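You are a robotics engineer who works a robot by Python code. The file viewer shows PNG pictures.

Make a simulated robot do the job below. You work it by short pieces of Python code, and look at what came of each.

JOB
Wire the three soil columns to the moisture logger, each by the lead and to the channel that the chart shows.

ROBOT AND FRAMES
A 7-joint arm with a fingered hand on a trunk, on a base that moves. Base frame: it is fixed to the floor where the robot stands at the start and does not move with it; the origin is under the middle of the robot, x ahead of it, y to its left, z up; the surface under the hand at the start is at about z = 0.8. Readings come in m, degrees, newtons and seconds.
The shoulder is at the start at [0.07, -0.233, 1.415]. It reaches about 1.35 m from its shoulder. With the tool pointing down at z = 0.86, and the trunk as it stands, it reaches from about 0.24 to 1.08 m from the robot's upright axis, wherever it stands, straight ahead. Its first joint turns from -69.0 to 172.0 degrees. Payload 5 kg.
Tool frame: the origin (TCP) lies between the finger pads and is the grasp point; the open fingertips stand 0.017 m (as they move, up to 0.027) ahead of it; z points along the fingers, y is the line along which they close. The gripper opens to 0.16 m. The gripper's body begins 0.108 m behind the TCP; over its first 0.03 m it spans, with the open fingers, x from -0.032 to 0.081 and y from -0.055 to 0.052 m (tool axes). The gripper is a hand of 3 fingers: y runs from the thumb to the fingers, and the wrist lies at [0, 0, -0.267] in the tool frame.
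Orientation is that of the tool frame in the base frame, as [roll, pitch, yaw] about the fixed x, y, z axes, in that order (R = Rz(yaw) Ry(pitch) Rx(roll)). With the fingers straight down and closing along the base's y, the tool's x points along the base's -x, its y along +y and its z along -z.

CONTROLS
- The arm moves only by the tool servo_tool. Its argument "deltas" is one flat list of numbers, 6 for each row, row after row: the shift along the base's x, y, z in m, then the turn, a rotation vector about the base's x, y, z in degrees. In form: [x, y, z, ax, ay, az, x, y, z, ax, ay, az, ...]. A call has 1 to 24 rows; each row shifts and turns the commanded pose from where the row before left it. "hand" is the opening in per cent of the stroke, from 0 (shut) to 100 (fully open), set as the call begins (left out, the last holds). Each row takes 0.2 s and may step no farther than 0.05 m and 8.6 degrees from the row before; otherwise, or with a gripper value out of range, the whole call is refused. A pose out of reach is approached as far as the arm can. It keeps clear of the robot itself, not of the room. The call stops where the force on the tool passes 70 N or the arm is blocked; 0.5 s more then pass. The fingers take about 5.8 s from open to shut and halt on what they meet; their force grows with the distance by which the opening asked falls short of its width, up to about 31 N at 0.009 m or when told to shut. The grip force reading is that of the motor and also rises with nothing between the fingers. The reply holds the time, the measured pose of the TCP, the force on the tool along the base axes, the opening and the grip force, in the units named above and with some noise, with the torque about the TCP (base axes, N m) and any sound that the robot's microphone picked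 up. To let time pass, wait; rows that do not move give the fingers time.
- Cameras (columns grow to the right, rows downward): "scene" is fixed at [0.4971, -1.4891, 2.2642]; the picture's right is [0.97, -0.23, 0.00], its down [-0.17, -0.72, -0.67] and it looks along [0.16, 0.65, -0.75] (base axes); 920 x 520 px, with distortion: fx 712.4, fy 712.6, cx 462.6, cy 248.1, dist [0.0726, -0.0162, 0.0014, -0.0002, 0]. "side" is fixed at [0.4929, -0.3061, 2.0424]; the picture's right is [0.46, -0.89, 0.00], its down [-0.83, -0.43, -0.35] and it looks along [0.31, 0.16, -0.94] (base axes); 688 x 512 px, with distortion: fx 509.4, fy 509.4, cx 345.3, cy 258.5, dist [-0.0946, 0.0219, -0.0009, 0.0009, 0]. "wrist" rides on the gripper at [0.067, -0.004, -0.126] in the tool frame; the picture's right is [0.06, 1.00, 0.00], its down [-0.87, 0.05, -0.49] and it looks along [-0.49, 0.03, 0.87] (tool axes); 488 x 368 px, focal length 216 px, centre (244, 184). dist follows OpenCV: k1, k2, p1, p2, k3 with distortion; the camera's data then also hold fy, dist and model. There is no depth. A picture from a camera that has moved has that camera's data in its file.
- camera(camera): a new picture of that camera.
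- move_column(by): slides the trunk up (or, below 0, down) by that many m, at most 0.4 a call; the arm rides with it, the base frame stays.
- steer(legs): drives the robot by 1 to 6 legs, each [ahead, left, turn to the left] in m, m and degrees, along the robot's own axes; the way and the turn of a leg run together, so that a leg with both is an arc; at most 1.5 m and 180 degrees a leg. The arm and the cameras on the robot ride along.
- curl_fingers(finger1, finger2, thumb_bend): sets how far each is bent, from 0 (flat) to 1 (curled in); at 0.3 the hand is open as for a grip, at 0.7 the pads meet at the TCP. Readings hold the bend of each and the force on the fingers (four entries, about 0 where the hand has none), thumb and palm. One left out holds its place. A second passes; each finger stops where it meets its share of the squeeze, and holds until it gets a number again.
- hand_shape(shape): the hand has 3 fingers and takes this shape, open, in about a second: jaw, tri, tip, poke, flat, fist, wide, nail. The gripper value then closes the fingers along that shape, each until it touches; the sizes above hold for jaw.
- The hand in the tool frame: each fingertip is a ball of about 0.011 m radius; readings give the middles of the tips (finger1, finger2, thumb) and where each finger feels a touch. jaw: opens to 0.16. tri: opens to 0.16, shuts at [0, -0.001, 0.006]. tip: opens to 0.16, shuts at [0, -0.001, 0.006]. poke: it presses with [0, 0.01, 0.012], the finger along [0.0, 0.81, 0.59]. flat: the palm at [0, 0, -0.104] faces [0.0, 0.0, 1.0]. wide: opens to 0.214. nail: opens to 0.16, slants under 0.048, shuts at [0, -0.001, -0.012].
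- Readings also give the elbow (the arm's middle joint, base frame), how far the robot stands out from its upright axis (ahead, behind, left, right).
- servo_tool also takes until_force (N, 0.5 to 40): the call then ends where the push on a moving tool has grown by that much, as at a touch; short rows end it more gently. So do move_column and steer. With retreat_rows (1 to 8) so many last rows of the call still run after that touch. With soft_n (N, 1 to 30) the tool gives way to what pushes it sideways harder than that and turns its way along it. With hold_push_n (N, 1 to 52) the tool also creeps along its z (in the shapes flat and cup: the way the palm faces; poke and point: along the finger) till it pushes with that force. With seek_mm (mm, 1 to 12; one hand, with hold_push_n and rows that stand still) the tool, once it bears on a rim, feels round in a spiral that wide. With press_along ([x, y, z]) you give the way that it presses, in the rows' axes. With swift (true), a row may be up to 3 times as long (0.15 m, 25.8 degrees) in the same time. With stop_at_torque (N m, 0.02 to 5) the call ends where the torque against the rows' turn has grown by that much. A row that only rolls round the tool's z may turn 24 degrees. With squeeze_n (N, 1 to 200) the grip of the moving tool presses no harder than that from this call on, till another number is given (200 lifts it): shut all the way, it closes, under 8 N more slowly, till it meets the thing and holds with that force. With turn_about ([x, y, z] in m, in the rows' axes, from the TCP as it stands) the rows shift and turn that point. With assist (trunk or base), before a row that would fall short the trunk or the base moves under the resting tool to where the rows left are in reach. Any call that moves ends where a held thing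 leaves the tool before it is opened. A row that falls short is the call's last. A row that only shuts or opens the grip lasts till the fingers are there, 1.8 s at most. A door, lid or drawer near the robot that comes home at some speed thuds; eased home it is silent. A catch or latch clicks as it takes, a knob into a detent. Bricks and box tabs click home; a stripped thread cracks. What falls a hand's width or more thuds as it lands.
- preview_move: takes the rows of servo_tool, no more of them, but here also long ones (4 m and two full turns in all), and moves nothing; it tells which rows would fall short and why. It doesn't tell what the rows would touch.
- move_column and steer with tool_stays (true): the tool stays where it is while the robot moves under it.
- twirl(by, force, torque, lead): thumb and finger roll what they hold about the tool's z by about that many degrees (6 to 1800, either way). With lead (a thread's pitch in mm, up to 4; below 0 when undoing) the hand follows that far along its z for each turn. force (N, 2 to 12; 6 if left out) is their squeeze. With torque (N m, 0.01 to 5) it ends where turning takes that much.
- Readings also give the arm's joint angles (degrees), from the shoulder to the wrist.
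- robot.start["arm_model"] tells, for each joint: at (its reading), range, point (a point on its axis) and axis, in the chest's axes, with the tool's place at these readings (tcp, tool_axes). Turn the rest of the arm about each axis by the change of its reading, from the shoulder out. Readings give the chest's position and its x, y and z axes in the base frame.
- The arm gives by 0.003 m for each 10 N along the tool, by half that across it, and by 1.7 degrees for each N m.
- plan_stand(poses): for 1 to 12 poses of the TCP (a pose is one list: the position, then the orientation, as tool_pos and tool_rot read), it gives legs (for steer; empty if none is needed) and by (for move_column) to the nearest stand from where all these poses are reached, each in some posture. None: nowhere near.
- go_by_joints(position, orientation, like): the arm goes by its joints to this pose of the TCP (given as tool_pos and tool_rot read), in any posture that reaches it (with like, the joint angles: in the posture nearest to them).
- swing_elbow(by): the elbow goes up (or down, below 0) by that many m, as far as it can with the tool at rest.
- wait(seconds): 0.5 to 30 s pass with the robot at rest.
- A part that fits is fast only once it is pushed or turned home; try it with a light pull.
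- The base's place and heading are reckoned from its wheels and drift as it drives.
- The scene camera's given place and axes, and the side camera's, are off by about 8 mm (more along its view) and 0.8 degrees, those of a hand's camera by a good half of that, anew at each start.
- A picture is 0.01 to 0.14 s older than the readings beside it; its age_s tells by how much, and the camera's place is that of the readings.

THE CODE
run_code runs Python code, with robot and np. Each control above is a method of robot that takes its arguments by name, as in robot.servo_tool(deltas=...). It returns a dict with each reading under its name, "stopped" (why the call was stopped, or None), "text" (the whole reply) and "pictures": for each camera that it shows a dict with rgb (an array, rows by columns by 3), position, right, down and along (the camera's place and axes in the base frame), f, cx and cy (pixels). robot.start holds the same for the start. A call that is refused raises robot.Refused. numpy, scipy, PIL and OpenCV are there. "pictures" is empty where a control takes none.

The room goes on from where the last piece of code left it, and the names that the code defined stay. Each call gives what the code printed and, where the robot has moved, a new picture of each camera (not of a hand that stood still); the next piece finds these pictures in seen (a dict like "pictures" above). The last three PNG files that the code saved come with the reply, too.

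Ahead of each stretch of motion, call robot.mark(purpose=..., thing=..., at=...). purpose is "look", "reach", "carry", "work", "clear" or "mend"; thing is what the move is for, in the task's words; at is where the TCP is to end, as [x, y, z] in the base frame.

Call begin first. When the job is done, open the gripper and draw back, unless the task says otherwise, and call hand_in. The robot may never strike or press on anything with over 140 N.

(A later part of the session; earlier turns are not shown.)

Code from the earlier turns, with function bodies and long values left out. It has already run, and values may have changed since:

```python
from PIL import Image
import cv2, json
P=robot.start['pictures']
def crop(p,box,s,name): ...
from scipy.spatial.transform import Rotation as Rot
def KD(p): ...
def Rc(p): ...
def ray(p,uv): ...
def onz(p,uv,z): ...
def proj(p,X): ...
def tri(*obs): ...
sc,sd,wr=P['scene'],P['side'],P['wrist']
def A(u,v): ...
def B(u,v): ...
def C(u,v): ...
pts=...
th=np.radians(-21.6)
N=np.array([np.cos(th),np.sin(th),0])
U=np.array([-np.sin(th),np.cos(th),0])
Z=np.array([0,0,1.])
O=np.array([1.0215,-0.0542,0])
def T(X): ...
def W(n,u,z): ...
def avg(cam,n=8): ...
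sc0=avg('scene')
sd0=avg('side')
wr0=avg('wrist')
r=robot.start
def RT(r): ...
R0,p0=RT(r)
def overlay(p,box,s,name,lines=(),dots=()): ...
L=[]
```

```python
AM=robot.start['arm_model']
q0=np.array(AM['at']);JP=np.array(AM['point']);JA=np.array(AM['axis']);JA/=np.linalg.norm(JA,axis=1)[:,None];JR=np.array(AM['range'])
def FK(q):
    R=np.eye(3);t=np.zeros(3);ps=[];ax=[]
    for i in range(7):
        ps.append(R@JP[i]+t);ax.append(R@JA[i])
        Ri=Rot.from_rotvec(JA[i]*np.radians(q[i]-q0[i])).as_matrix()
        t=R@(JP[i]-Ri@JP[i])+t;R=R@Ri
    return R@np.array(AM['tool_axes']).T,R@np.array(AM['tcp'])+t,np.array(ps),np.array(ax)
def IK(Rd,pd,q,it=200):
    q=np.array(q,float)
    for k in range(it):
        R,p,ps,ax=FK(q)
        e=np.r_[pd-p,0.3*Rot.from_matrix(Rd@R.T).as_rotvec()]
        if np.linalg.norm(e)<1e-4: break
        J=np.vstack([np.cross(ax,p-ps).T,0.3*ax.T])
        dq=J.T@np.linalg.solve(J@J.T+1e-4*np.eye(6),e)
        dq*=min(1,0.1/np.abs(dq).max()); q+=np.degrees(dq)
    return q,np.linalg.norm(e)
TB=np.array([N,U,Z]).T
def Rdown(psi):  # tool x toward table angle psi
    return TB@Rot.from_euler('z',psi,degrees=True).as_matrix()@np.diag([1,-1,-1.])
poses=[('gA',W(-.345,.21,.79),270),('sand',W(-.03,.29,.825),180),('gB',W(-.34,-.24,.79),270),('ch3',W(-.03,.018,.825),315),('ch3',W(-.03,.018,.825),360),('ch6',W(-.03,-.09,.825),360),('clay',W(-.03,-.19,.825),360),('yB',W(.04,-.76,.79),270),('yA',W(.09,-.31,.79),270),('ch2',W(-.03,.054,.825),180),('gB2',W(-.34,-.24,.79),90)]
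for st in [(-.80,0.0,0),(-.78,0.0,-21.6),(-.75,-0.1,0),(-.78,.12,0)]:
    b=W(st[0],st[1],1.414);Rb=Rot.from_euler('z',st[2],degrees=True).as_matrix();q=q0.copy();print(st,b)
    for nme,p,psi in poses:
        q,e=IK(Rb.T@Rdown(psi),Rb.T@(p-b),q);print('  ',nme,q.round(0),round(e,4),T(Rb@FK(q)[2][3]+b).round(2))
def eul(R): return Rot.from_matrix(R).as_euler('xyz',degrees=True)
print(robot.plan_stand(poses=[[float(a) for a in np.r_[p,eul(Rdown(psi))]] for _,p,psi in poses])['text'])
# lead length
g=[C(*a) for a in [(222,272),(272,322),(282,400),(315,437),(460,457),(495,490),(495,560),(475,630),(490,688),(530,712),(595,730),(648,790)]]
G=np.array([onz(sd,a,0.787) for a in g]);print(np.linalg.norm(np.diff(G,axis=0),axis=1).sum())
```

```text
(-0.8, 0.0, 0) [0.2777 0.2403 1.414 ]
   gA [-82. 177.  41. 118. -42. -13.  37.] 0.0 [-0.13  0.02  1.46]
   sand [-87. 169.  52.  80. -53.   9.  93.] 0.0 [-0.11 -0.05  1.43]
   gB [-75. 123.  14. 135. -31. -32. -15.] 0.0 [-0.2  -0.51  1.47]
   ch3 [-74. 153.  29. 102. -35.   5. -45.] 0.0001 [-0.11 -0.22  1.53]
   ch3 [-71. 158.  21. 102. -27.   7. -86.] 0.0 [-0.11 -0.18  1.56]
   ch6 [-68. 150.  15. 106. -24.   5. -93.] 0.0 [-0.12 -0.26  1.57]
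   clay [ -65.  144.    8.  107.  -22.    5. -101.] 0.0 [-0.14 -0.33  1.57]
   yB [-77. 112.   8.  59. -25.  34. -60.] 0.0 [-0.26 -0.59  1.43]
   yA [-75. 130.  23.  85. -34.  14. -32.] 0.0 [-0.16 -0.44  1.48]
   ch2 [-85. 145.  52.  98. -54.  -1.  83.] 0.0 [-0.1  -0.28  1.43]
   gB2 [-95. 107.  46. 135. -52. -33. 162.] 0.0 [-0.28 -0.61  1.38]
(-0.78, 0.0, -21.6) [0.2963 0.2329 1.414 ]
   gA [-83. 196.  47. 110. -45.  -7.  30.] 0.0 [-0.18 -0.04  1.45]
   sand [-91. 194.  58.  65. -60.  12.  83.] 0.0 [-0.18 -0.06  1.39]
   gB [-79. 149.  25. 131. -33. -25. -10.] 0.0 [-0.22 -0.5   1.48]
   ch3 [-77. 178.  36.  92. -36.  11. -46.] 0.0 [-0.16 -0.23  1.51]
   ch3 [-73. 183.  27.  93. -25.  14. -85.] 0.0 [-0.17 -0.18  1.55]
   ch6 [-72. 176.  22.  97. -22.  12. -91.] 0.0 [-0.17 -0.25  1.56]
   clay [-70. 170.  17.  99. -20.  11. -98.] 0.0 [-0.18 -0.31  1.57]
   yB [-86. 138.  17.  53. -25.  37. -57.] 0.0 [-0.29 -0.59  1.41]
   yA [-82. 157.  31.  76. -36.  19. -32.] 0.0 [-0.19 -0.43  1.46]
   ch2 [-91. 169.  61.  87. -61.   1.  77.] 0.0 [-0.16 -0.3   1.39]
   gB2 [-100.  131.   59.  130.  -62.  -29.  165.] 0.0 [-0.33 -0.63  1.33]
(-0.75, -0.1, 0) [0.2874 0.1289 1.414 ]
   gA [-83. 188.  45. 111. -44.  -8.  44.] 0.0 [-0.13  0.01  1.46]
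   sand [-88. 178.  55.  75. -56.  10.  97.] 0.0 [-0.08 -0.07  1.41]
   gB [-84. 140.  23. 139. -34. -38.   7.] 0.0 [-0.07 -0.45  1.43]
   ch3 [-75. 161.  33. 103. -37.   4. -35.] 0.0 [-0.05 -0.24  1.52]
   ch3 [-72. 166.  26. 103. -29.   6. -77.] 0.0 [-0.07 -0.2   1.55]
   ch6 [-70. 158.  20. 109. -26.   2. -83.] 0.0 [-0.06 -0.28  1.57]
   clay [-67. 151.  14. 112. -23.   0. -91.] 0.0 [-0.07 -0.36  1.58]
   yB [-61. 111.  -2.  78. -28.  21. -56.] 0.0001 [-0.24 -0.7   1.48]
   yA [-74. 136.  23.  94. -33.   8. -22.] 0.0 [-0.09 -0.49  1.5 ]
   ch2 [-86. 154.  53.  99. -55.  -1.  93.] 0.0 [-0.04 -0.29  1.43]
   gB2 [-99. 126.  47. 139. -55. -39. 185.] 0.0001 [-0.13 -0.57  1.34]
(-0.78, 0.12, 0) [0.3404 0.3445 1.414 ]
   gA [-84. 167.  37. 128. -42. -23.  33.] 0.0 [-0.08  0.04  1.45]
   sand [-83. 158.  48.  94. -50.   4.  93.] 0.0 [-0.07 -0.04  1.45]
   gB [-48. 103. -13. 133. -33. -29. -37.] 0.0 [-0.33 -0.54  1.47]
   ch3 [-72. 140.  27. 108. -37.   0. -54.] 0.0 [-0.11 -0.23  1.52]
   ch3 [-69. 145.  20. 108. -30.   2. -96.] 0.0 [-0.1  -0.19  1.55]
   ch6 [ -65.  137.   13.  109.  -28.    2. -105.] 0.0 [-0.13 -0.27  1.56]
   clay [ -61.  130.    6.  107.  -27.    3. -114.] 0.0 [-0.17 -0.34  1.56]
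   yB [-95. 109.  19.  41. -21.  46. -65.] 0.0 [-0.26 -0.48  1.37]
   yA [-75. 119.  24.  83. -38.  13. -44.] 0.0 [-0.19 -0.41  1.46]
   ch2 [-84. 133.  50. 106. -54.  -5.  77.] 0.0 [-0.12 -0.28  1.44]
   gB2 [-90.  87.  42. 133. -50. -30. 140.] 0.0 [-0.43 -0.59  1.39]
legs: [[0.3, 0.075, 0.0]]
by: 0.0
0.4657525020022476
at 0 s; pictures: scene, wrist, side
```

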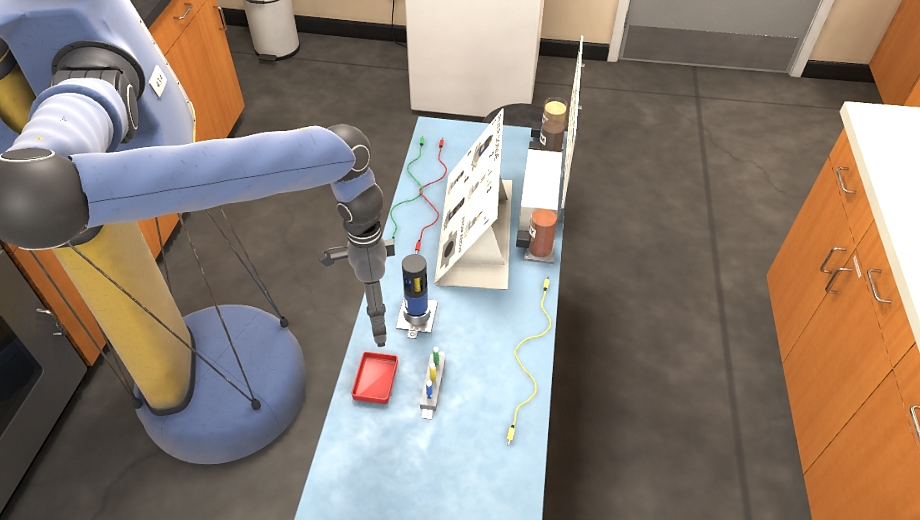

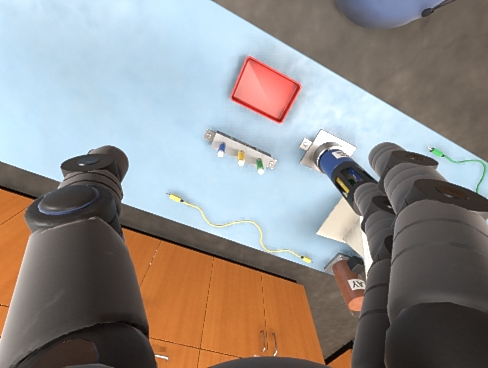

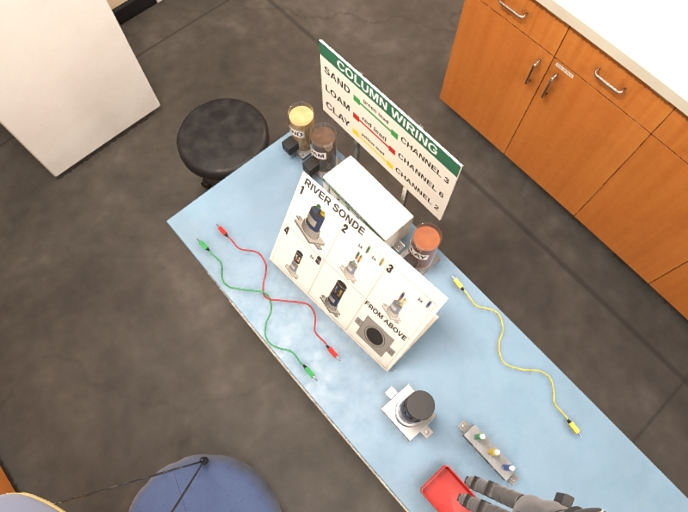

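```python
mid=JR.mean(1);hw=(JR[:,1]-JR[:,0])/2
def IK2(Rd,pd,q,it=150):
    q=np.array(q,float)
    for k in range(it):
        R,p,ps,ax=FK(q)
        e=np.r_[pd-p,0.3*Rot.from_matrix(Rd@R.T).as_rotvec()]
        J=np.vstack([np.cross(ax,p-ps).T,0.3*ax.T]);Ji=J.T@np.linalg.inv(J@J.T+1e-5*np.eye(6))
        s=(q-mid)/hw; g=-np.clip(s**7/np.radians(hw),-1,1)*0.3*(k<it-10)
        dq=Ji@e+(np.eye(7)-Ji@J)@g
        dq*=min(1,0.1/max(1e-9,np.abs(dq).max())); q+=np.degrees(dq)
    return q,np.linalg.norm(e)
for st in [(-.80,0.05,0),(-.78,.12,0),(-.78,.12,-10)]:
    b=W(st[0],st[1],1.414);Rb=Rot.from_euler('z',st[2],degrees=True).as_matrix();q=q0.copy();print(st,b)
    for nme,p,psi in poses:
        q,e=IK2(Rb.T@Rdown(psi),Rb.T@(p-b),q);print('  ',nme,q.round(0),round(e,4),T(Rb@FK(q)[2][3]+b).round(2),np.abs((q-mid)/hw).max().round(2))
```

```text
(-0.8, 0.05, 0) [0.2961 0.2868 1.414 ]
   gA [-86. 168.  44. 121. -48. -18.  33.] 0.0 [-0.11 -0.01  1.43] 1.25
   sand [-81. 168.  42.  87. -44.  11.  97.] 0.0 [-0.11 -0.02  1.47] 1.24
   gB [-68. 120.   3. 134. -25. -30. -23.] 0.0 [-0.22 -0.49  1.49] 1.02
   ch3 [-75. 146.  31. 103. -39.   3. -50.] 0.0 [-0.11 -0.24  1.51] 1.07
   ch3 [-75. 146.  31. 103. -39.   3. -95.] 0.0 [-0.11 -0.24  1.51] 1.07
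   ch6 [ -70.  139.   22.  106.  -34.    2. -102.] 0.0 [-0.13 -0.31  1.54] 1.03
   clay [ -66.  133.   14.  106.  -31.    3. -110.] 0.0 [-0.16 -0.37  1.55] 1.0
   yB [-81. 115.  -3.  52.  -6.  41. -47.] 0.0 [-0.24 -0.52  1.42] 1.13
   yA [-72. 133.  10.  85. -23.  18. -29.] 0.0 [-0.15 -0.37  1.51] 1.05
   ch2 [-76. 148.  34. 102. -41.   3.  87.] 0.0 [-0.11 -0.22  1.5 ] 1.09
   gB2 [-68. 118.   4. 134. -27. -30. 157.] 0.0 [-0.23 -0.5   1.48] 1.02
(-0.78, 0.12, 0) [0.3404 0.3445 1.414 ]
   gA [-88. 162.  44. 128. -50. -24.  31.] 0.0 [-0.08 -0.    1.41] 1.19
   sand [-80. 161.  42.  95. -45.   6.  96.] 0.0 [-0.08 -0.01  1.48] 1.16
   gB [-16.  93. -36. 133. -45. -30. -39.] 0.0 [-0.4  -0.58  1.42] 0.85
   ch3 [  84.   55. -112.  105.  -65.  -10.  -65.] 0.0 [-0.15 -0.35  1.37] 0.77
   ch3 [  84.   55. -112.  105.  -65.  -10. -110.] 0.0 [-0.15 -0.35  1.37] 0.77
   ch6 [  81.   65. -109.  106.  -65.  -10. -120.] 0.0 [-0.21 -0.43  1.37] 0.77
   clay [  77.   74. -104.  104.  -65.   -9. -130.] 0.0 [-0.27 -0.49  1.37] 0.77
   yB [  62.   70. -112.   25.  -55.   37. -100.] 0.0 [-0.27 -0.47  1.3 ] 0.76
   yA [  72.   71. -100.   79.  -63.   -1.  -60.] 0.0 [-0.25 -0.47  1.35] 0.75
   ch2 [  85.   51. -112.  105.  -65.   -9.   73.] 0.0 [-0.13 -0.32  1.37] 0.77
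   gB2 [ 38.  92. -89. 133. -48. -30. 141.] 0.0 [-0.42 -0.58  1.4 ] 0.85
(-0.78, 0.12, -10) [0.3404 0.3445 1.414 ]
   gA [-87. 172.  45. 124. -49. -20.  28.] 0.0 [-0.11 -0.03  1.42] 1.29
   sand [-81. 174.  43.  89. -44.  10.  94.] 0.0 [-0.12 -0.01  1.48] 1.31
   gB [-68. 123.   4. 132. -26. -26. -30.] 0.0 [-0.28 -0.49  1.5 ] 1.01
   ch3 [-77. 149.  37. 102. -42.   2. -56.] 0.0 [-0.14 -0.25  1.5 ] 1.09
   ch3 [ -77.  149.   37.  102.  -42.    2. -101.] 0.0 [-0.14 -0.25  1.5 ] 1.09
   ch6 [ -73.  143.   28.  104.  -37.    3. -108.] 0.0 [-0.17 -0.31  1.52] 1.06
   clay [ -69.  138.   20.  103.  -33.    5. -115.] 0.0 [-0.2  -0.36  1.54] 1.02
   yB [-93. 125.   2.  39.  -0.  49. -44.] 0.0 [-0.26 -0.47  1.37] 1.23
   yA [-76. 139.  15.  80. -26.  20. -34.] 0.0 [-0.18 -0.35  1.49] 1.08
   ch2 [-79. 151.  40. 101. -44.   2.  81.] 0.0 [-0.13 -0.23  1.49] 1.11
   gB2 [-68. 122.   5. 132. -27. -26. 149.] 0.0 [-0.29 -0.49  1.5 ] 1.02
at 0 s; pictures: none, as the robot has not moved
```

```python
fl=lambda a:[float(x) for x in np.ravel(a)]
LOG=[];PICS=[]
def show(r):
    global last
    last=r;LOG.append({k:v for k,v in r.items() if k!='pictures'})
    R,p=RT(r);F=np.array(r['contact_force'])
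    print('t',r['clock'],'T',T(p),'rot',r['tool_rot'],'F(n,u,z)',(TB.T@F).round(1),'gap',r['finger_gap'],'grip',r['grip_force'],'stop',r['stopped'])
    print('   q',r['joint angles'],'ff',r['finger forces'],{k:v for k,v in r.items() if k not in robot.start})
    return r
robot.mark(purpose='reach',thing='green lead',at=fl(W(-.345,.21,.80)))
r=show(robot.steer(legs=[[0.33,0.32,0]]));print(r['text'])
```

```text
t 2.6 T [-0.0647 -0.2577  1.158 ] rot [180.0, -0.3, -179.0] F(n,u,z) [ 0.7  1.  -0.3] gap 0.1601 grip 0.0 stop None
   q [-6.0, 115.2, -1.7, 121.1, -69.8, 17.0, 35.2] ff [0.0, 0.0, 0.0, 0.1, 0.0, 0.1] {}
clock: 2.6
tool_pos: [0.8665, -0.27, 1.158]
tool_rot: [180.0, -0.3, -179.0]
contact_force: [1.0, 0.7, -0.3]
torque: [-0.01, 0.02, 0.05]
finger_gap: 0.1601
grip_force: 0.0
shape: jaw
bend: [0.3, 0.3, 0.3]
finger forces: [0.0, 0.0, 0.0, 0.1, 0.0, 0.1]
fingertips: [[0.0151, 0.0904, 0.0053], [-0.0149, 0.0903, 0.0058], [-0.0003, -0.0916, 0.0053]]
joint angles: [-6.0, 115.2, -1.7, 121.1, -69.8, 17.0, 35.2]
elbow: [0.4754, -0.4163, 1.6455]
trunk travel left (down, up): [-0.805, 0.135]
robot x, y, heading: [0.3318, 0.3264, 0.7]
stands out: [0.584, 0.28, 0.28, 0.846]
chest position: [0.3376, 0.3213, 1.4153]
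chest axes: [[0.9998, 0.0177, -0.0046], [-0.0177, 0.9998, 0.0036], [0.0046, -0.0036, 1.0]]
at 3 s; pictures: scene, wrist, side
```

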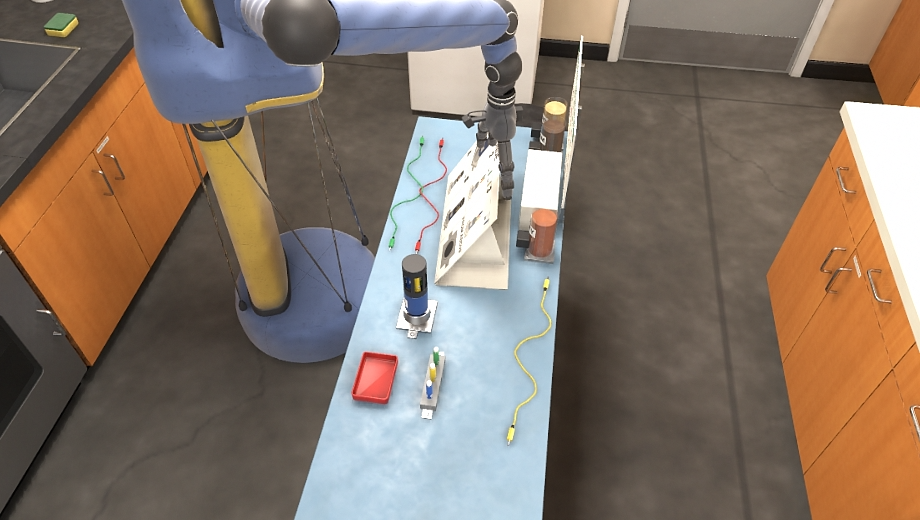

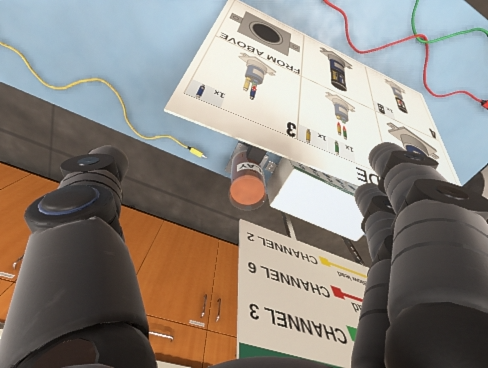

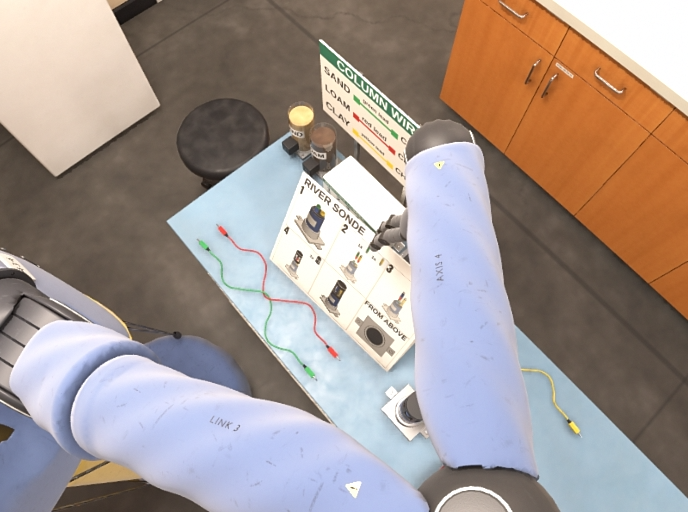

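```python
from scipy.spatial.transform import Slerp, RotationSpline
from scipy.interpolate import PchipInterpolator, CubicSpline
def grab(tag,n=6):
    p=avg('wrist',n);p['tag']=tag;p['read']=dict(LOG[-1]);PICS.append(p);return p
grab('afterdrive')
def plan(wps,step=0.035,ang=7.0,start=None,ease=True):
    R,p=start if start else RT(last)
    ps=np.array([p]+[w[0] for w in wps]);Rs=Rot.from_matrix(np.array([R]+[w[1] for w in wps]))
    d=np.maximum(np.linalg.norm(np.diff(ps,axis=0),axis=1)/step,np.degrees((Rs[1:]*Rs[:-1].inv()).magnitude())/ang)
    s=np.r_[0,np.cumsum(np.maximum(d,1e-3))]
    fp=PchipInterpolator(s,T(ps));fr=Slerp(s,Rs)
    n=max(1,int(np.ceil(s[-1])))
    while True:
        w=np.ones(n)
        if ease and n>=3: w=np.r_[0.5,w,0.4]
        t=np.clip(np.r_[0,np.cumsum(w)]/w.sum()*s[-1],0,s[-1])
        Pp=np.array([W(*a) for a in fp(t)]);Rr=fr(t)
        rows=np.c_[np.diff(Pp,axis=0),np.degrees((Rr[1:]*Rr[:-1].inv()).as_rotvec())]
        if np.linalg.norm(rows[:,:3],axis=1).max()<0.049 and np.linalg.norm(rows[:,3:],axis=1).max()<8.5: break
        n+=1
    return rows,Pp,Rr
def run(rows,**kw):
    for i in range(0,len(rows),24):
        r=show(robot.servo_tool(deltas=fl(rows[i:i+24]),**kw))
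        if r['stopped']: break
    return r
def go(wps,step=0.035,ang=7.0,**kw): return run(plan(wps,step,ang)[0],**kw)
def prev(wps):
    R,p=RT(last);rows=[]
    for pp,RR in wps:
        rows.append(np.r_[pp-p,np.degrees(Rot.from_matrix(RR@R.T).as_rotvec())]);R,p=RR,pp
    print(robot.preview_move(deltas=fl(rows))['text'])
prev([(W(-.28,-.02,1.02),Rdown(245)),(W(-.345,.20,.87),Rdown(270)),(W(-.345,.20,.80),Rdown(270)),(W(-.2,.27,.87),Rdown(225)),(W(-.03,.29,.825),Rdown(180))])
```

```text
would fall short: row 1, 2, 3, 4, 5 (row 1: joint 2, 4 at its end (1 is at the shoulder); short by 0.088 m and 11.0 degrees; another posture of the arm reaches the last pose; with assist the robot looks for a place from which the rows are in reach)
fingertips at the last pose, as now bent (base frame): [[1.118, 0.316, 0.82], [1.146, 0.305, 0.82], [1.065, 0.141, 0.821]]
at 3 s; pictures: scene, wrist, side
```

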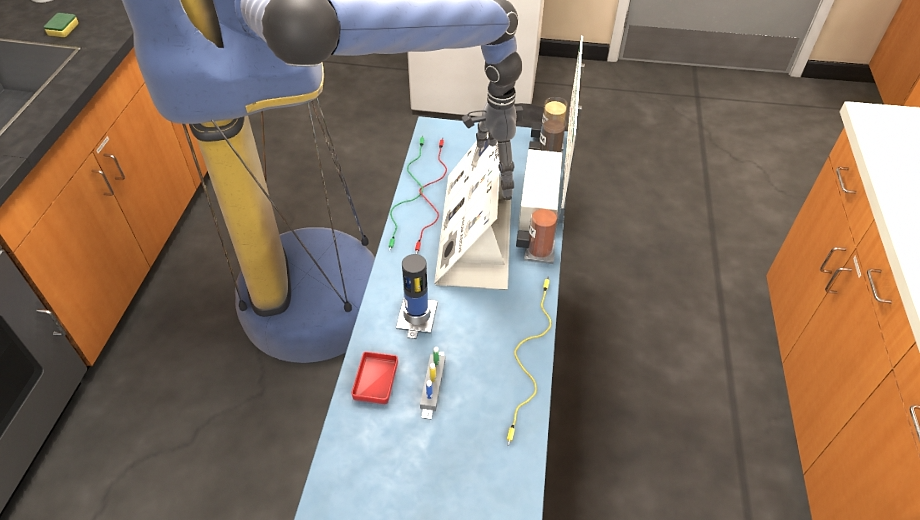

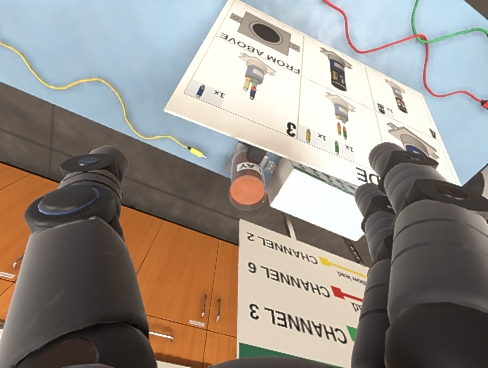

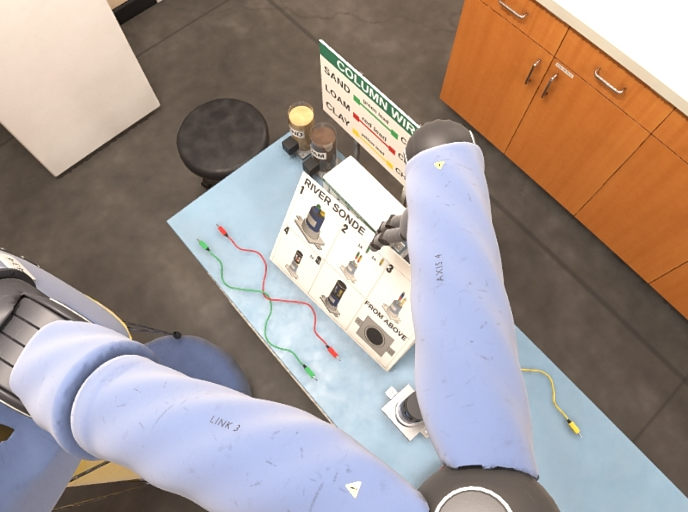

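```python
def chest(r=None):
    r=r or last; return np.array(r['chest axes']).T,np.array(r['chest position'])
Rb,b=chest()
qn=np.array(last['joint angles']);print(Rb@FK(qn)[1]+b,last['tool_pos'])
q=np.array([84,55,-112,105,-65,-10,0.])
for nme,p,psi in [('via',W(-.28,-.02,1.12),245),('via2',W(-.29,.0,1.0),250)]+poses:
    q,e=IK2(Rb.T@Rdown(psi),Rb.T@(p-b),q);print('  ',nme,q.round(0),round(e,4),T(Rb@FK(q)[2][3]+b).round(2),np.abs((q-mid)/hw).max().round(2))
    if nme=='via':qv=q.copy()
    if nme=='via2':qv2=q.copy()
for qq in (qv,qv2):
  for s in np.linspace(0,1,11):
    R,p,ps,_=FK(qn+(qq-qn)*s);print(round(s,1),T(Rb@p+b),(TB.T@Rb@R[:,2]).round(2),T(Rb@ps[3]+b))
```

```text
[ 0.8636 -0.2628  1.1629] [0.8665, -0.27, 1.158]
   via [ 131.   60. -127.  151.  -73.    8.   43.] 0.0 [-0.22 -0.43  1.6 ] 1.1
   via2 [ 109.   56. -126.  148.  -70.  -11.   39.] 0.0 [-0.15 -0.37  1.51] 1.06
   gA [  81.   25. -121.  126.  -65.  -27.   31.] 0.0 [-0.07 -0.07  1.32] 0.83
   sand [  87.   26. -115.   92.  -64.   -3.   88.] 0.0 [-0.06 -0.09  1.38] 0.78
   gB [ 40.  91. -91. 135. -49. -32. -36.] 0.0 [-0.39 -0.6   1.39] 0.87
   ch3 [  84.   54. -112.  106.  -65.  -10.  -62.] 0.0 [-0.13 -0.35  1.37] 0.77
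   ch3 [  85.   54. -112.  106.  -65.  -10. -107.] 0.0 [-0.13 -0.35  1.37] 0.77
   ch6 [  82.   65. -109.  107.  -65.  -11. -117.] 0.0 [-0.19 -0.44  1.37] 0.78
   clay [  77.   74. -104.  106.  -65.  -10. -127.] 0.0 [-0.25 -0.5   1.37] 0.78
   yB [  59.   76. -100.   34.  -58.   27. -100.] 0.0 [-0.28 -0.52  1.32] 0.69
   yA [ 72.  72. -99.  82. -63.  -2. -57.] 0.0 [-0.24 -0.49  1.35] 0.75
   ch2 [  85.   51. -113.  105.  -65.  -10.   75.] 0.0 [-0.12 -0.32  1.37] 0.77
   gB2 [ 38.  91. -89. 135. -49. -32. 144.] 0.0 [-0.39 -0.6   1.39] 0.87
0.0 [-0.0701 -0.252   1.1629] [ 0.   -0.01 -1.  ] [-0.3727 -0.5293  1.6501]
0.1 [-0.1072 -0.259   1.1362] [-0.01  0.08 -1.  ] [-0.4102 -0.5702  1.6014]
0.2 [-0.1397 -0.2345  1.1054] [-0.04  0.18 -0.98] [-0.4269 -0.5954  1.543 ]
0.3 [-0.167  -0.1866  1.08  ] [-0.07  0.27 -0.96] [-0.4219 -0.6045  1.4849]
0.4 [-0.1915 -0.1266  1.0654] [-0.11  0.33 -0.94] [-0.3974 -0.5983  1.4365]
0.5 [-0.2156 -0.0664  1.0623] [-0.14  0.36 -0.92] [-0.3584 -0.5795  1.4058]
0.6 [-0.2397 -0.0165  1.0674] [-0.17  0.35 -0.92] [-0.3122 -0.5514  1.3983]
0.7 [-0.2617  0.0155  1.0768] [-0.18  0.31 -0.93] [-0.2672 -0.518   1.4162]
0.8 [-0.2776  0.0256  1.0878] [-0.15  0.23 -0.96] [-0.2316 -0.4837  1.4584]
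0.9 [-0.2838  0.0132  1.1011] [-0.09  0.12 -0.99] [-0.213  -0.4522  1.5209]
1.0 [-0.28 -0.02  1.12] [ 0.  0. -1.] [-0.2173 -0.4267  1.5969]
0.0 [-0.0701 -0.252   1.1629] [ 0.   -0.01 -1.  ] [-0.3727 -0.5293  1.6501]
0.1 [-0.1062 -0.2653  1.1195] [-0.02  0.06 -1.  ] [-0.4031 -0.5686  1.5971]
0.2 [-0.1398 -0.2466  1.0728] [-0.04  0.14 -0.99] [-0.4155 -0.5925  1.5362]
0.3 [-0.1698 -0.203   1.0314] [-0.07  0.21 -0.98] [-0.4091 -0.6004  1.4753]
0.4 [-0.1973 -0.1447  1.0011] [-0.11  0.26 -0.96] [-0.3853 -0.5932  1.4222]
0.5 [-0.2239 -0.0829  0.9833] [-0.14  0.29 -0.95] [-0.3475 -0.5724  1.3835]
0.6 [-0.2499 -0.0284  0.976 ] [-0.16  0.29 -0.94] [-0.301  -0.541   1.3643]
0.7 [-0.2735  0.0105  0.9756] [-0.17  0.25 -0.95] [-0.2518 -0.502   1.3675]
0.8 [-0.2906  0.0289  0.9793] [-0.15  0.19 -0.97] [-0.2066 -0.4591  1.3939]
0.9 [-0.297   0.0251  0.9865] [-0.09  0.1  -0.99] [-0.1716 -0.4156  1.4418]
1.0 [-0.29  0.    1.  ] [ 0.  0. -1.] [-0.1525 -0.3746  1.5077]
at 3 s; pictures: none, as the robot has not moved
```

```python
PT=np.array([[-0.0796,0.0836,1.0445],[-0.0469,-0.3427,1.0445],[-0.2019,-0.3578,0.790],[-0.235,0.068,0.790]])
def d_quad(X,Q):
    a=Q[1]-Q[0];b_=Q[3]-Q[0];la=np.linalg.norm(a);a=a/la;b_=b_-a*(a@b_);lb=np.linalg.norm(b_);b_/=lb
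    D=X-Q[0];s=np.clip(D@a,0,la);t=np.clip(D@b_,0,lb)
    return np.linalg.norm(D-np.outer(s,a)-np.outer(t,b_),axis=1)
for tgt,psi in [((-.27,.16,1.0),250),((-.30,.17,.96),260),((-.24,.16,1.05),240)]:
    qq,e=IK2(Rb.T@Rdown(psi),Rb.T@(W(*tgt)-b),[84,35,-112,125,-65,-10,30.]);print(tgt,qq.round(0))
    for s in np.linspace(0,1,11):
        R,p,ps,_=FK(qn+(qq-qn)*s)
        tips=T((Rb@(R@np.array(last['fingertips']).T+p[:,None])).T+b)
        print('  ',round(s,1),T(Rb@p+b),d_quad(tips,PT).round(3))
```

```text
(-0.27, 0.16, 1.0) [ 107.   35. -121.  138.  -65.   -5.   50.]
   0.0 [-0.0701 -0.252   1.1629] [0.127 0.116 0.114]
   0.1 [-0.1003 -0.2527  1.1101] [0.108 0.088 0.056]
   0.2 [-0.1269 -0.2137  1.0563] [0.103 0.078 0.035]
   0.3 [-0.1505 -0.1444  1.0134] [0.103 0.078 0.022]
   0.4 [-0.1747 -0.0584  0.9873] [0.113 0.089 0.015]
   0.5 [-0.2027  0.0292  0.9776] [0.137 0.118 0.018]
   0.6 [-0.2347  0.1048  0.9789] [0.19  0.182 0.032]
   0.7 [-0.266   0.1586  0.9839] [0.242 0.241 0.06 ]
   0.8 [-0.2881  0.1855  0.9877] [0.271 0.274 0.093]
   0.9 [-0.2916  0.185   0.9908] [0.269 0.275 0.1  ]
   1.0 [-0.27  0.16  1.  ] [0.236 0.241 0.08 ]
(-0.3, 0.17, 0.96) [ 102.   31. -121.  138.  -65.  -11.   44.]
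   0.0 [-0.0701 -0.252   1.1629] [0.127 0.116 0.114]
   0.1 [-0.1017 -0.2531  1.1036] [0.106 0.084 0.05 ]
   0.2 [-0.1306 -0.213   1.0439] [0.101 0.076 0.031]
   0.3 [-0.1574 -0.1414  0.9958] [0.102 0.077 0.016]
   0.4 [-0.1855 -0.0526  0.9655] [0.113 0.089 0.009]
   0.5 [-0.218   0.0377  0.9526] [0.141 0.124 0.014]
   0.6 [-0.2546  0.1153  0.9513] [0.198 0.193 0.03 ]
   0.7 [-0.2904  0.17    0.9539] [0.252 0.254 0.072]
   0.8 [-0.3162  0.1967  0.955 ] [0.281 0.287 0.111]
   0.9 [-0.3219  0.1955  0.9548] [0.277 0.286 0.12 ]
   1.0 [-0.3   0.17  0.96] [0.24  0.249 0.1  ]
(-0.24, 0.16, 1.05) [ 113.   37. -121.  136.  -66.    2.   57.]
   0.0 [-0.0701 -0.252   1.1629] [0.127 0.116 0.114]
   0.1 [-0.0983 -0.2515  1.1166] [0.111 0.092 0.061]
   0.2 [-0.122  -0.212   1.0691] [0.104 0.079 0.039]
   0.3 [-0.142  -0.1429  1.0321] [0.104 0.079 0.026]
   0.4 [-0.1621 -0.0577  1.0116] [0.113 0.088 0.019]
   0.5 [-0.1861  0.029   1.007 ] [0.136 0.115 0.023]
   0.6 [-0.2141  0.1038  1.0126] [0.188 0.178 0.036]
   0.7 [-0.2418  0.1573  1.0215] [0.24  0.236 0.059]
   0.8 [-0.2607  0.1844  1.0289] [0.27  0.271 0.088]
   0.9 [-0.262   0.1845  1.036 ] [0.27  0.272 0.094]
   1.0 [-0.24  0.16  1.05] [0.239 0.241 0.076]
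at 3 s; pictures: none, as the robot has not moved
```

```python
tgt,psi=(-.26,.18,1.13),240
qq,e=IK2(Rb.T@Rdown(psi),Rb.T@(W(*tgt)-b),[84,35,-112,125,-65,-10,30.]);print(tgt,qq.round(0))
dm=1
for s in np.linspace(0,1,21):
    R,p,ps,_=FK(qn+(qq-qn)*s)
    tips=T((Rb@(R@np.array(last['fingertips']).T+p[:,None])).T+b);dm=min(dm,d_quad(tips,PT).min())
print(dm)
if dm>0.035:
    r=show(robot.go_by_joints(position=fl(W(*tgt)),orientation=fl(eul(Rdown(psi))),like=fl(qq)))
```

```text
(-0.26, 0.18, 1.13) [ 123.   34. -118.  138.  -65.   11.   63.]
0.03045878927183487
at 3 s; pictures: none, as the robot has not moved
```

```python
tgt,psi=(-.29,.19,1.14),200
qq,e=IK2(Rb.T@Rdown(psi),Rb.T@(W(*tgt)-b),[84,35,-112,125,-65,-10,30.]);print(tgt,qq.round(0))
dm=1
for s in np.linspace(0,1,21):
    R,p,ps,_=FK(qn+(qq-qn)*s)
    tips=T((Rb@(R@np.array(last['fingertips']).T+p[:,None])).T+b);dm=min(dm,d_quad(tips,PT).min())
print(dm)
if dm>0.04:
    r=show(robot.go_by_joints(position=fl(W(*tgt)),orientation=fl(eul(Rdown(psi))),like=fl(qq)))
```

```text
(-0.29, 0.19, 1.14) [ 124.   32. -117.  141.  -64.   12.  108.]
0.05237558360194426
t 13.9 T [-0.2899  0.1905  1.1389] rot [179.9, -0.2, 178.4] F(n,u,z) [-0.4  0.4  0.5] gap 0.1601 grip 0.1 stop None
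   q [124.0, 30.7, -116.5, 140.6, -63.1, 12.5, 108.6] ff [0.0, 0.0, 0.1, 0.1, 0.1, 0.0] {}
at 14 s; pictures: scene, wrist, side
```

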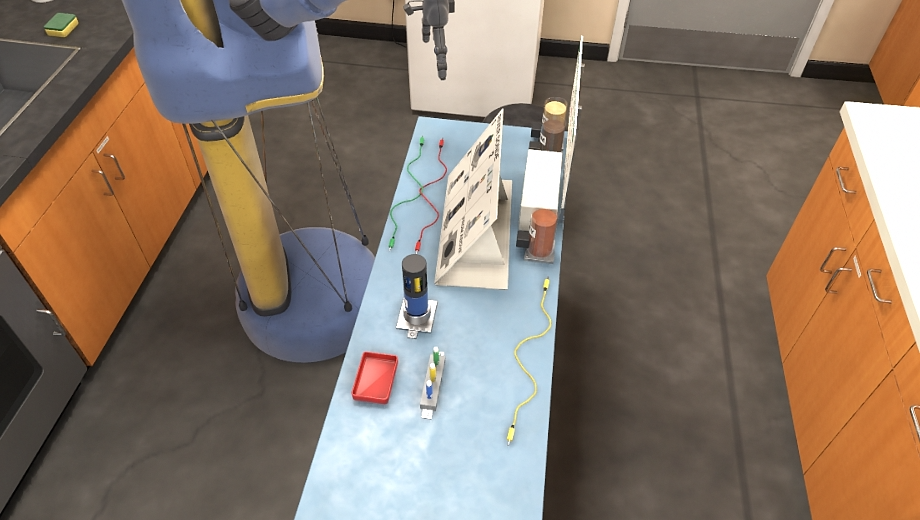

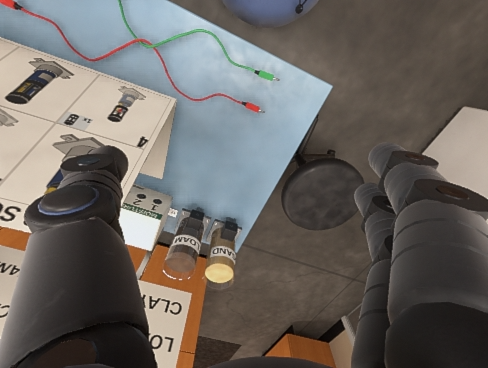

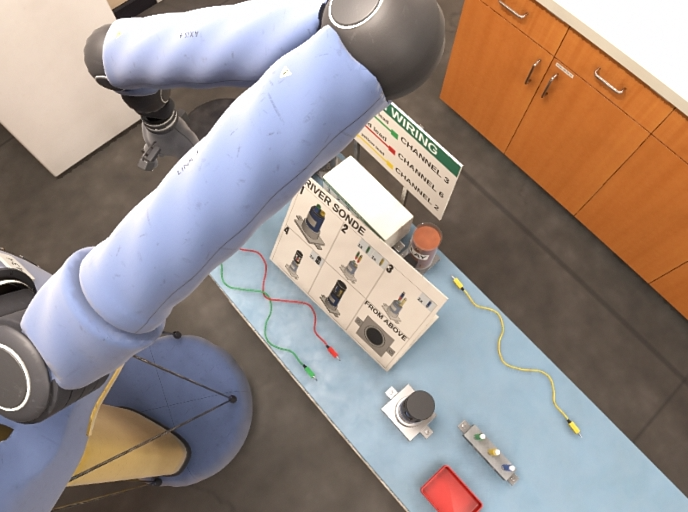

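```python
w1=grab('high')
crop(w1,(110,170,250,290),8,'a.png')
crop(w1,(115,20,175,65),16,'b.png')
crop(w1,(230,55,340,125),9,'c.png')
```

```text
at 14 s; pictures: a.png, b.png, c.png
```

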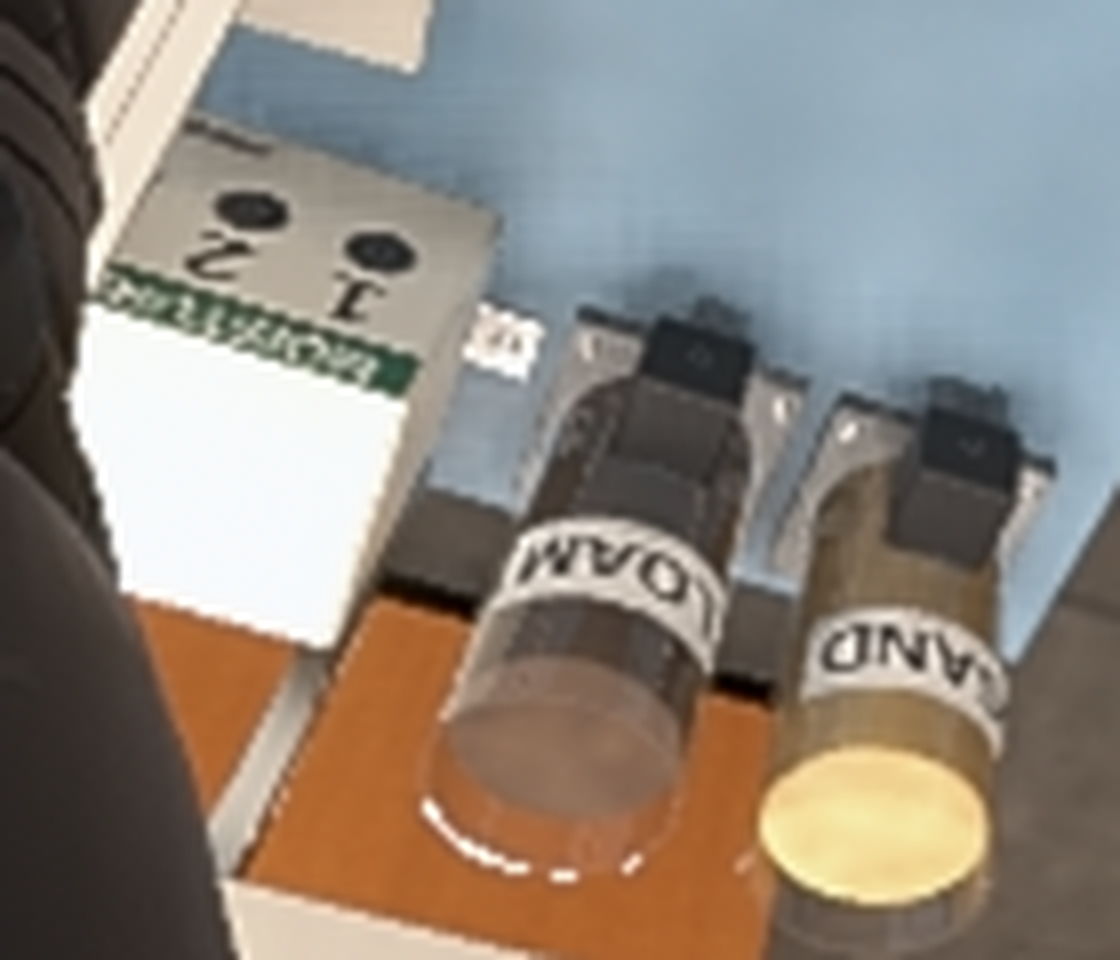

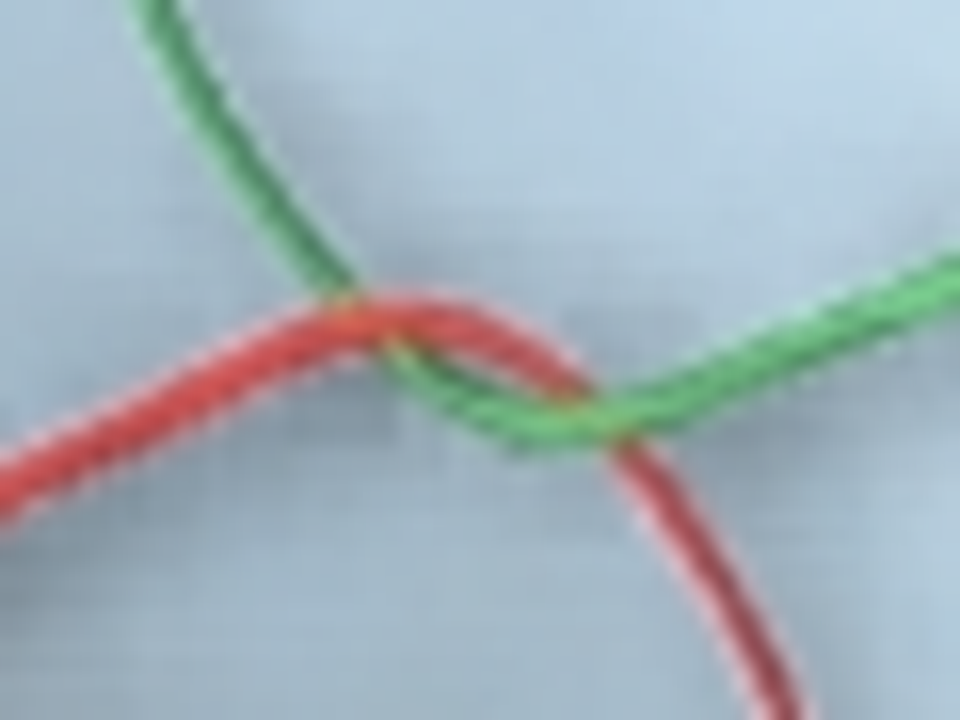

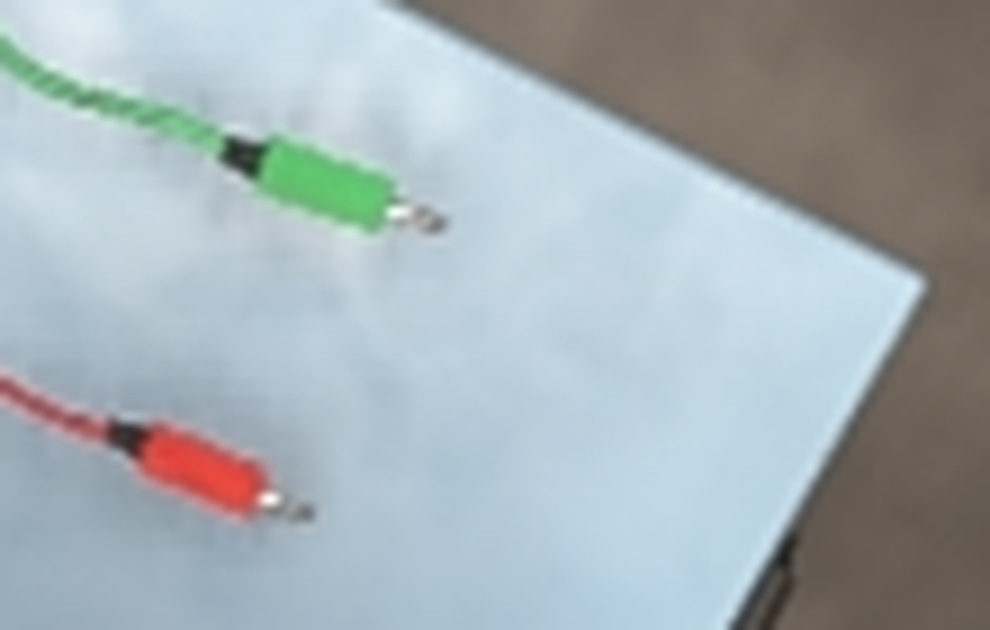

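```python
def cp(box,s): return lambda u,v:(box[0]+u/s-.5,box[1]+v/s-.5)
c=cp((230,55),9)
for k,uv in {'g boot':c(224,150),'g rear':c(264,162),'g front':c(390,207),'g tip':c(447,224),'r rear':c(146,447),'r front':c(262,495),'r tip':c(314,514)}.items(): print(k,T(onz(w1,uv,0.792)))
print('corner',T(onz(w1,c(927,278),0.785)))
def onn(p,uv,n):
    o,d=ray(p,uv); return o+d*(n-T(o)[0])/(d@N)
c=cp((110,170),8)
for k,uv in {'ch1':c(381,252),'ch2':c(252,209),'loam':c(701,354),'sand':c(970,441),'FLtop':c(405,400),'FLbot':c(500,213)}.items(): print(k,T(onn(w1,uv,0.0)))
gA=(onz(w1,cp((230,55),9)(264,162),0.792)+onz(w1,cp((230,55),9)(390,207),0.792))/2
robot.mark(purpose='reach',thing='green lead',at=fl(gA))
r=go([(gA+[0,0,0.075]-0.005*U,Rdown(270))],step=0.025,ang=6,hand=22)
```

```text
g boot [-0.3453  0.1886  0.792 ]
g rear [-0.3467  0.1976  0.792 ]
g front [-0.3499  0.2267  0.792 ]
g tip [-0.352   0.2398  0.792 ]
r rear [-0.2826  0.1979  0.792 ]
r front [-0.2838  0.2272  0.792 ]
r tip [-0.2848  0.2403  0.792 ]
corner [-0.3859  0.3459  0.785 ]
ch1 [-0.      0.0889  0.8334]
ch2 [0.     0.0504 0.8335]
loam [-0.      0.189   0.8309]
sand [0.     0.28   0.8293]
FLtop [-0.      0.1156  0.8905]
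FLbot [-0.      0.1143  0.7956]
t 17.2 T [-0.3483  0.2077  0.8686] rot [-179.9, 0.1, -111.9] F(n,u,z) [-0.3  0.2 -0.1] gap 0.0364 grip 0.1 stop None
   q [95.0, 19.8, -126.7, 133.5, -60.2, -19.8, 39.8] ff [0.0, 0.1, 0.0, 0.0, 0.1, 0.0] {"joints allow a turn about the tool's z of": [130.0, -210.0]}
at 17 s; pictures: scene, wrist, side
```

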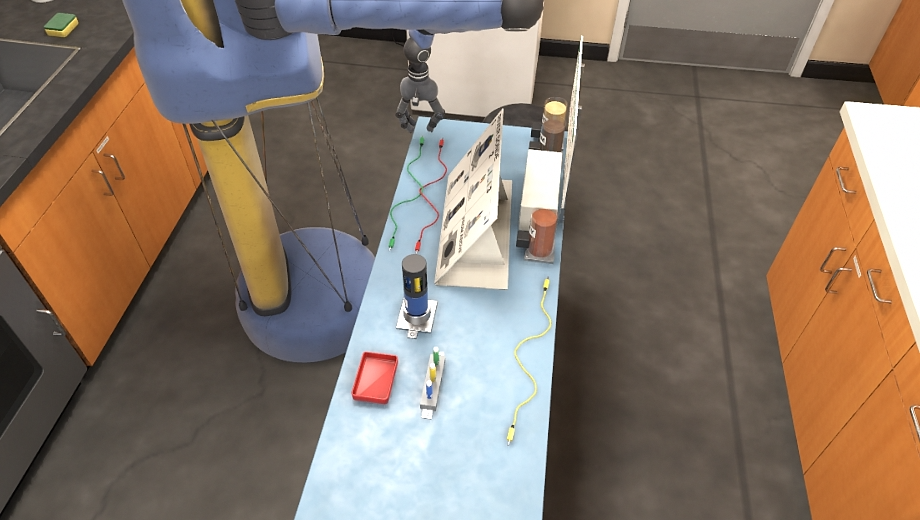

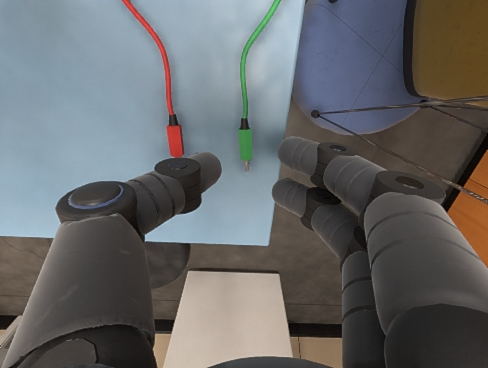

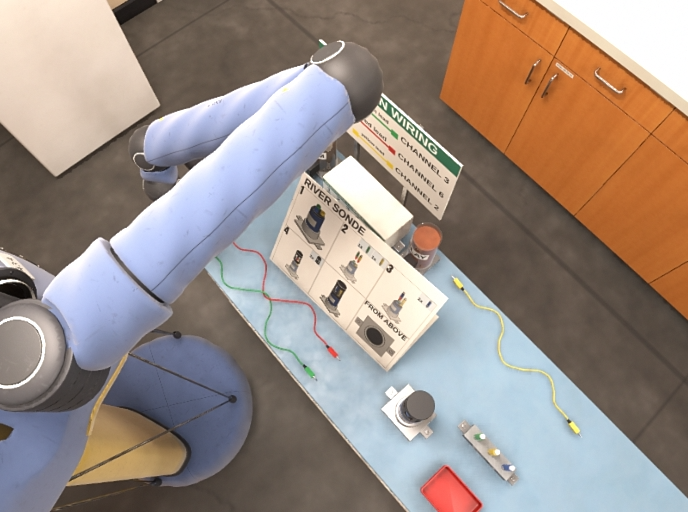

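```python
w2=grab('hover gA')
print(last['text'])
Rn,pn=RT(last)
def tipcirc(p,r,rad=0.011):
    R,t=RT(r);L=[]
    for c_ in r['fingertips']:
        X=t+R@np.array(c_);d=X-p['position'];d/=np.linalg.norm(d);a=np.cross(d,[0,0,1.]);a/=np.linalg.norm(a);b_=np.cross(d,a)
        L.append(([X+rad*(np.cos(k)*a+np.sin(k)*b_) for k in np.linspace(0,6.284,40)],(255,0,255)))
    return L
overlay(w2,(150,100,350,230),6,'a.png',tipcirc(w2,last))
crop(w2,(220,105,275,180),14,'b.png')
s1=avg('scene',4);crop(s1,(380,40,465,160),9,'c.png')
```

```text
clock: 17.2
tool_pos: [0.7741, 0.2671, 0.8686]
tool_rot: [-179.9, 0.1, -111.9]
contact_force: [-0.2, 0.3, -0.1]
torque: [0.03, -0.02, 0.0]
finger_gap: 0.0364
grip_force: 0.1
shape: jaw
bend: [0.61, 0.61, 0.61]
finger forces: [0.0, 0.1, 0.0, 0.0, 0.1, 0.0]
fingertips: [[0.0149, 0.029, 0.0056], [-0.0151, 0.0283, 0.006], [0.0, -0.0296, 0.0053]]
joint angles: [95.0, 19.8, -126.7, 133.5, -60.2, -19.8, 39.8]
elbow: [0.9466, -0.0582, 1.4394]
joints allow a turn about the tool's z of: [130.0, -210.0]
trunk travel left (down, up): [-0.805, 0.135]
robot x, y, heading: [0.3313, 0.3259, 0.7]
stands out: [0.701, 0.28, 0.28, 0.494]
chest position: [0.3368, 0.321, 1.4139]
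chest axes: [[0.9998, 0.0175, -0.0042], [-0.0175, 0.9998, 0.0028], [0.0042, -0.0027, 1.0]]
at 17 s; pictures: a.png, b.png, c.png
```

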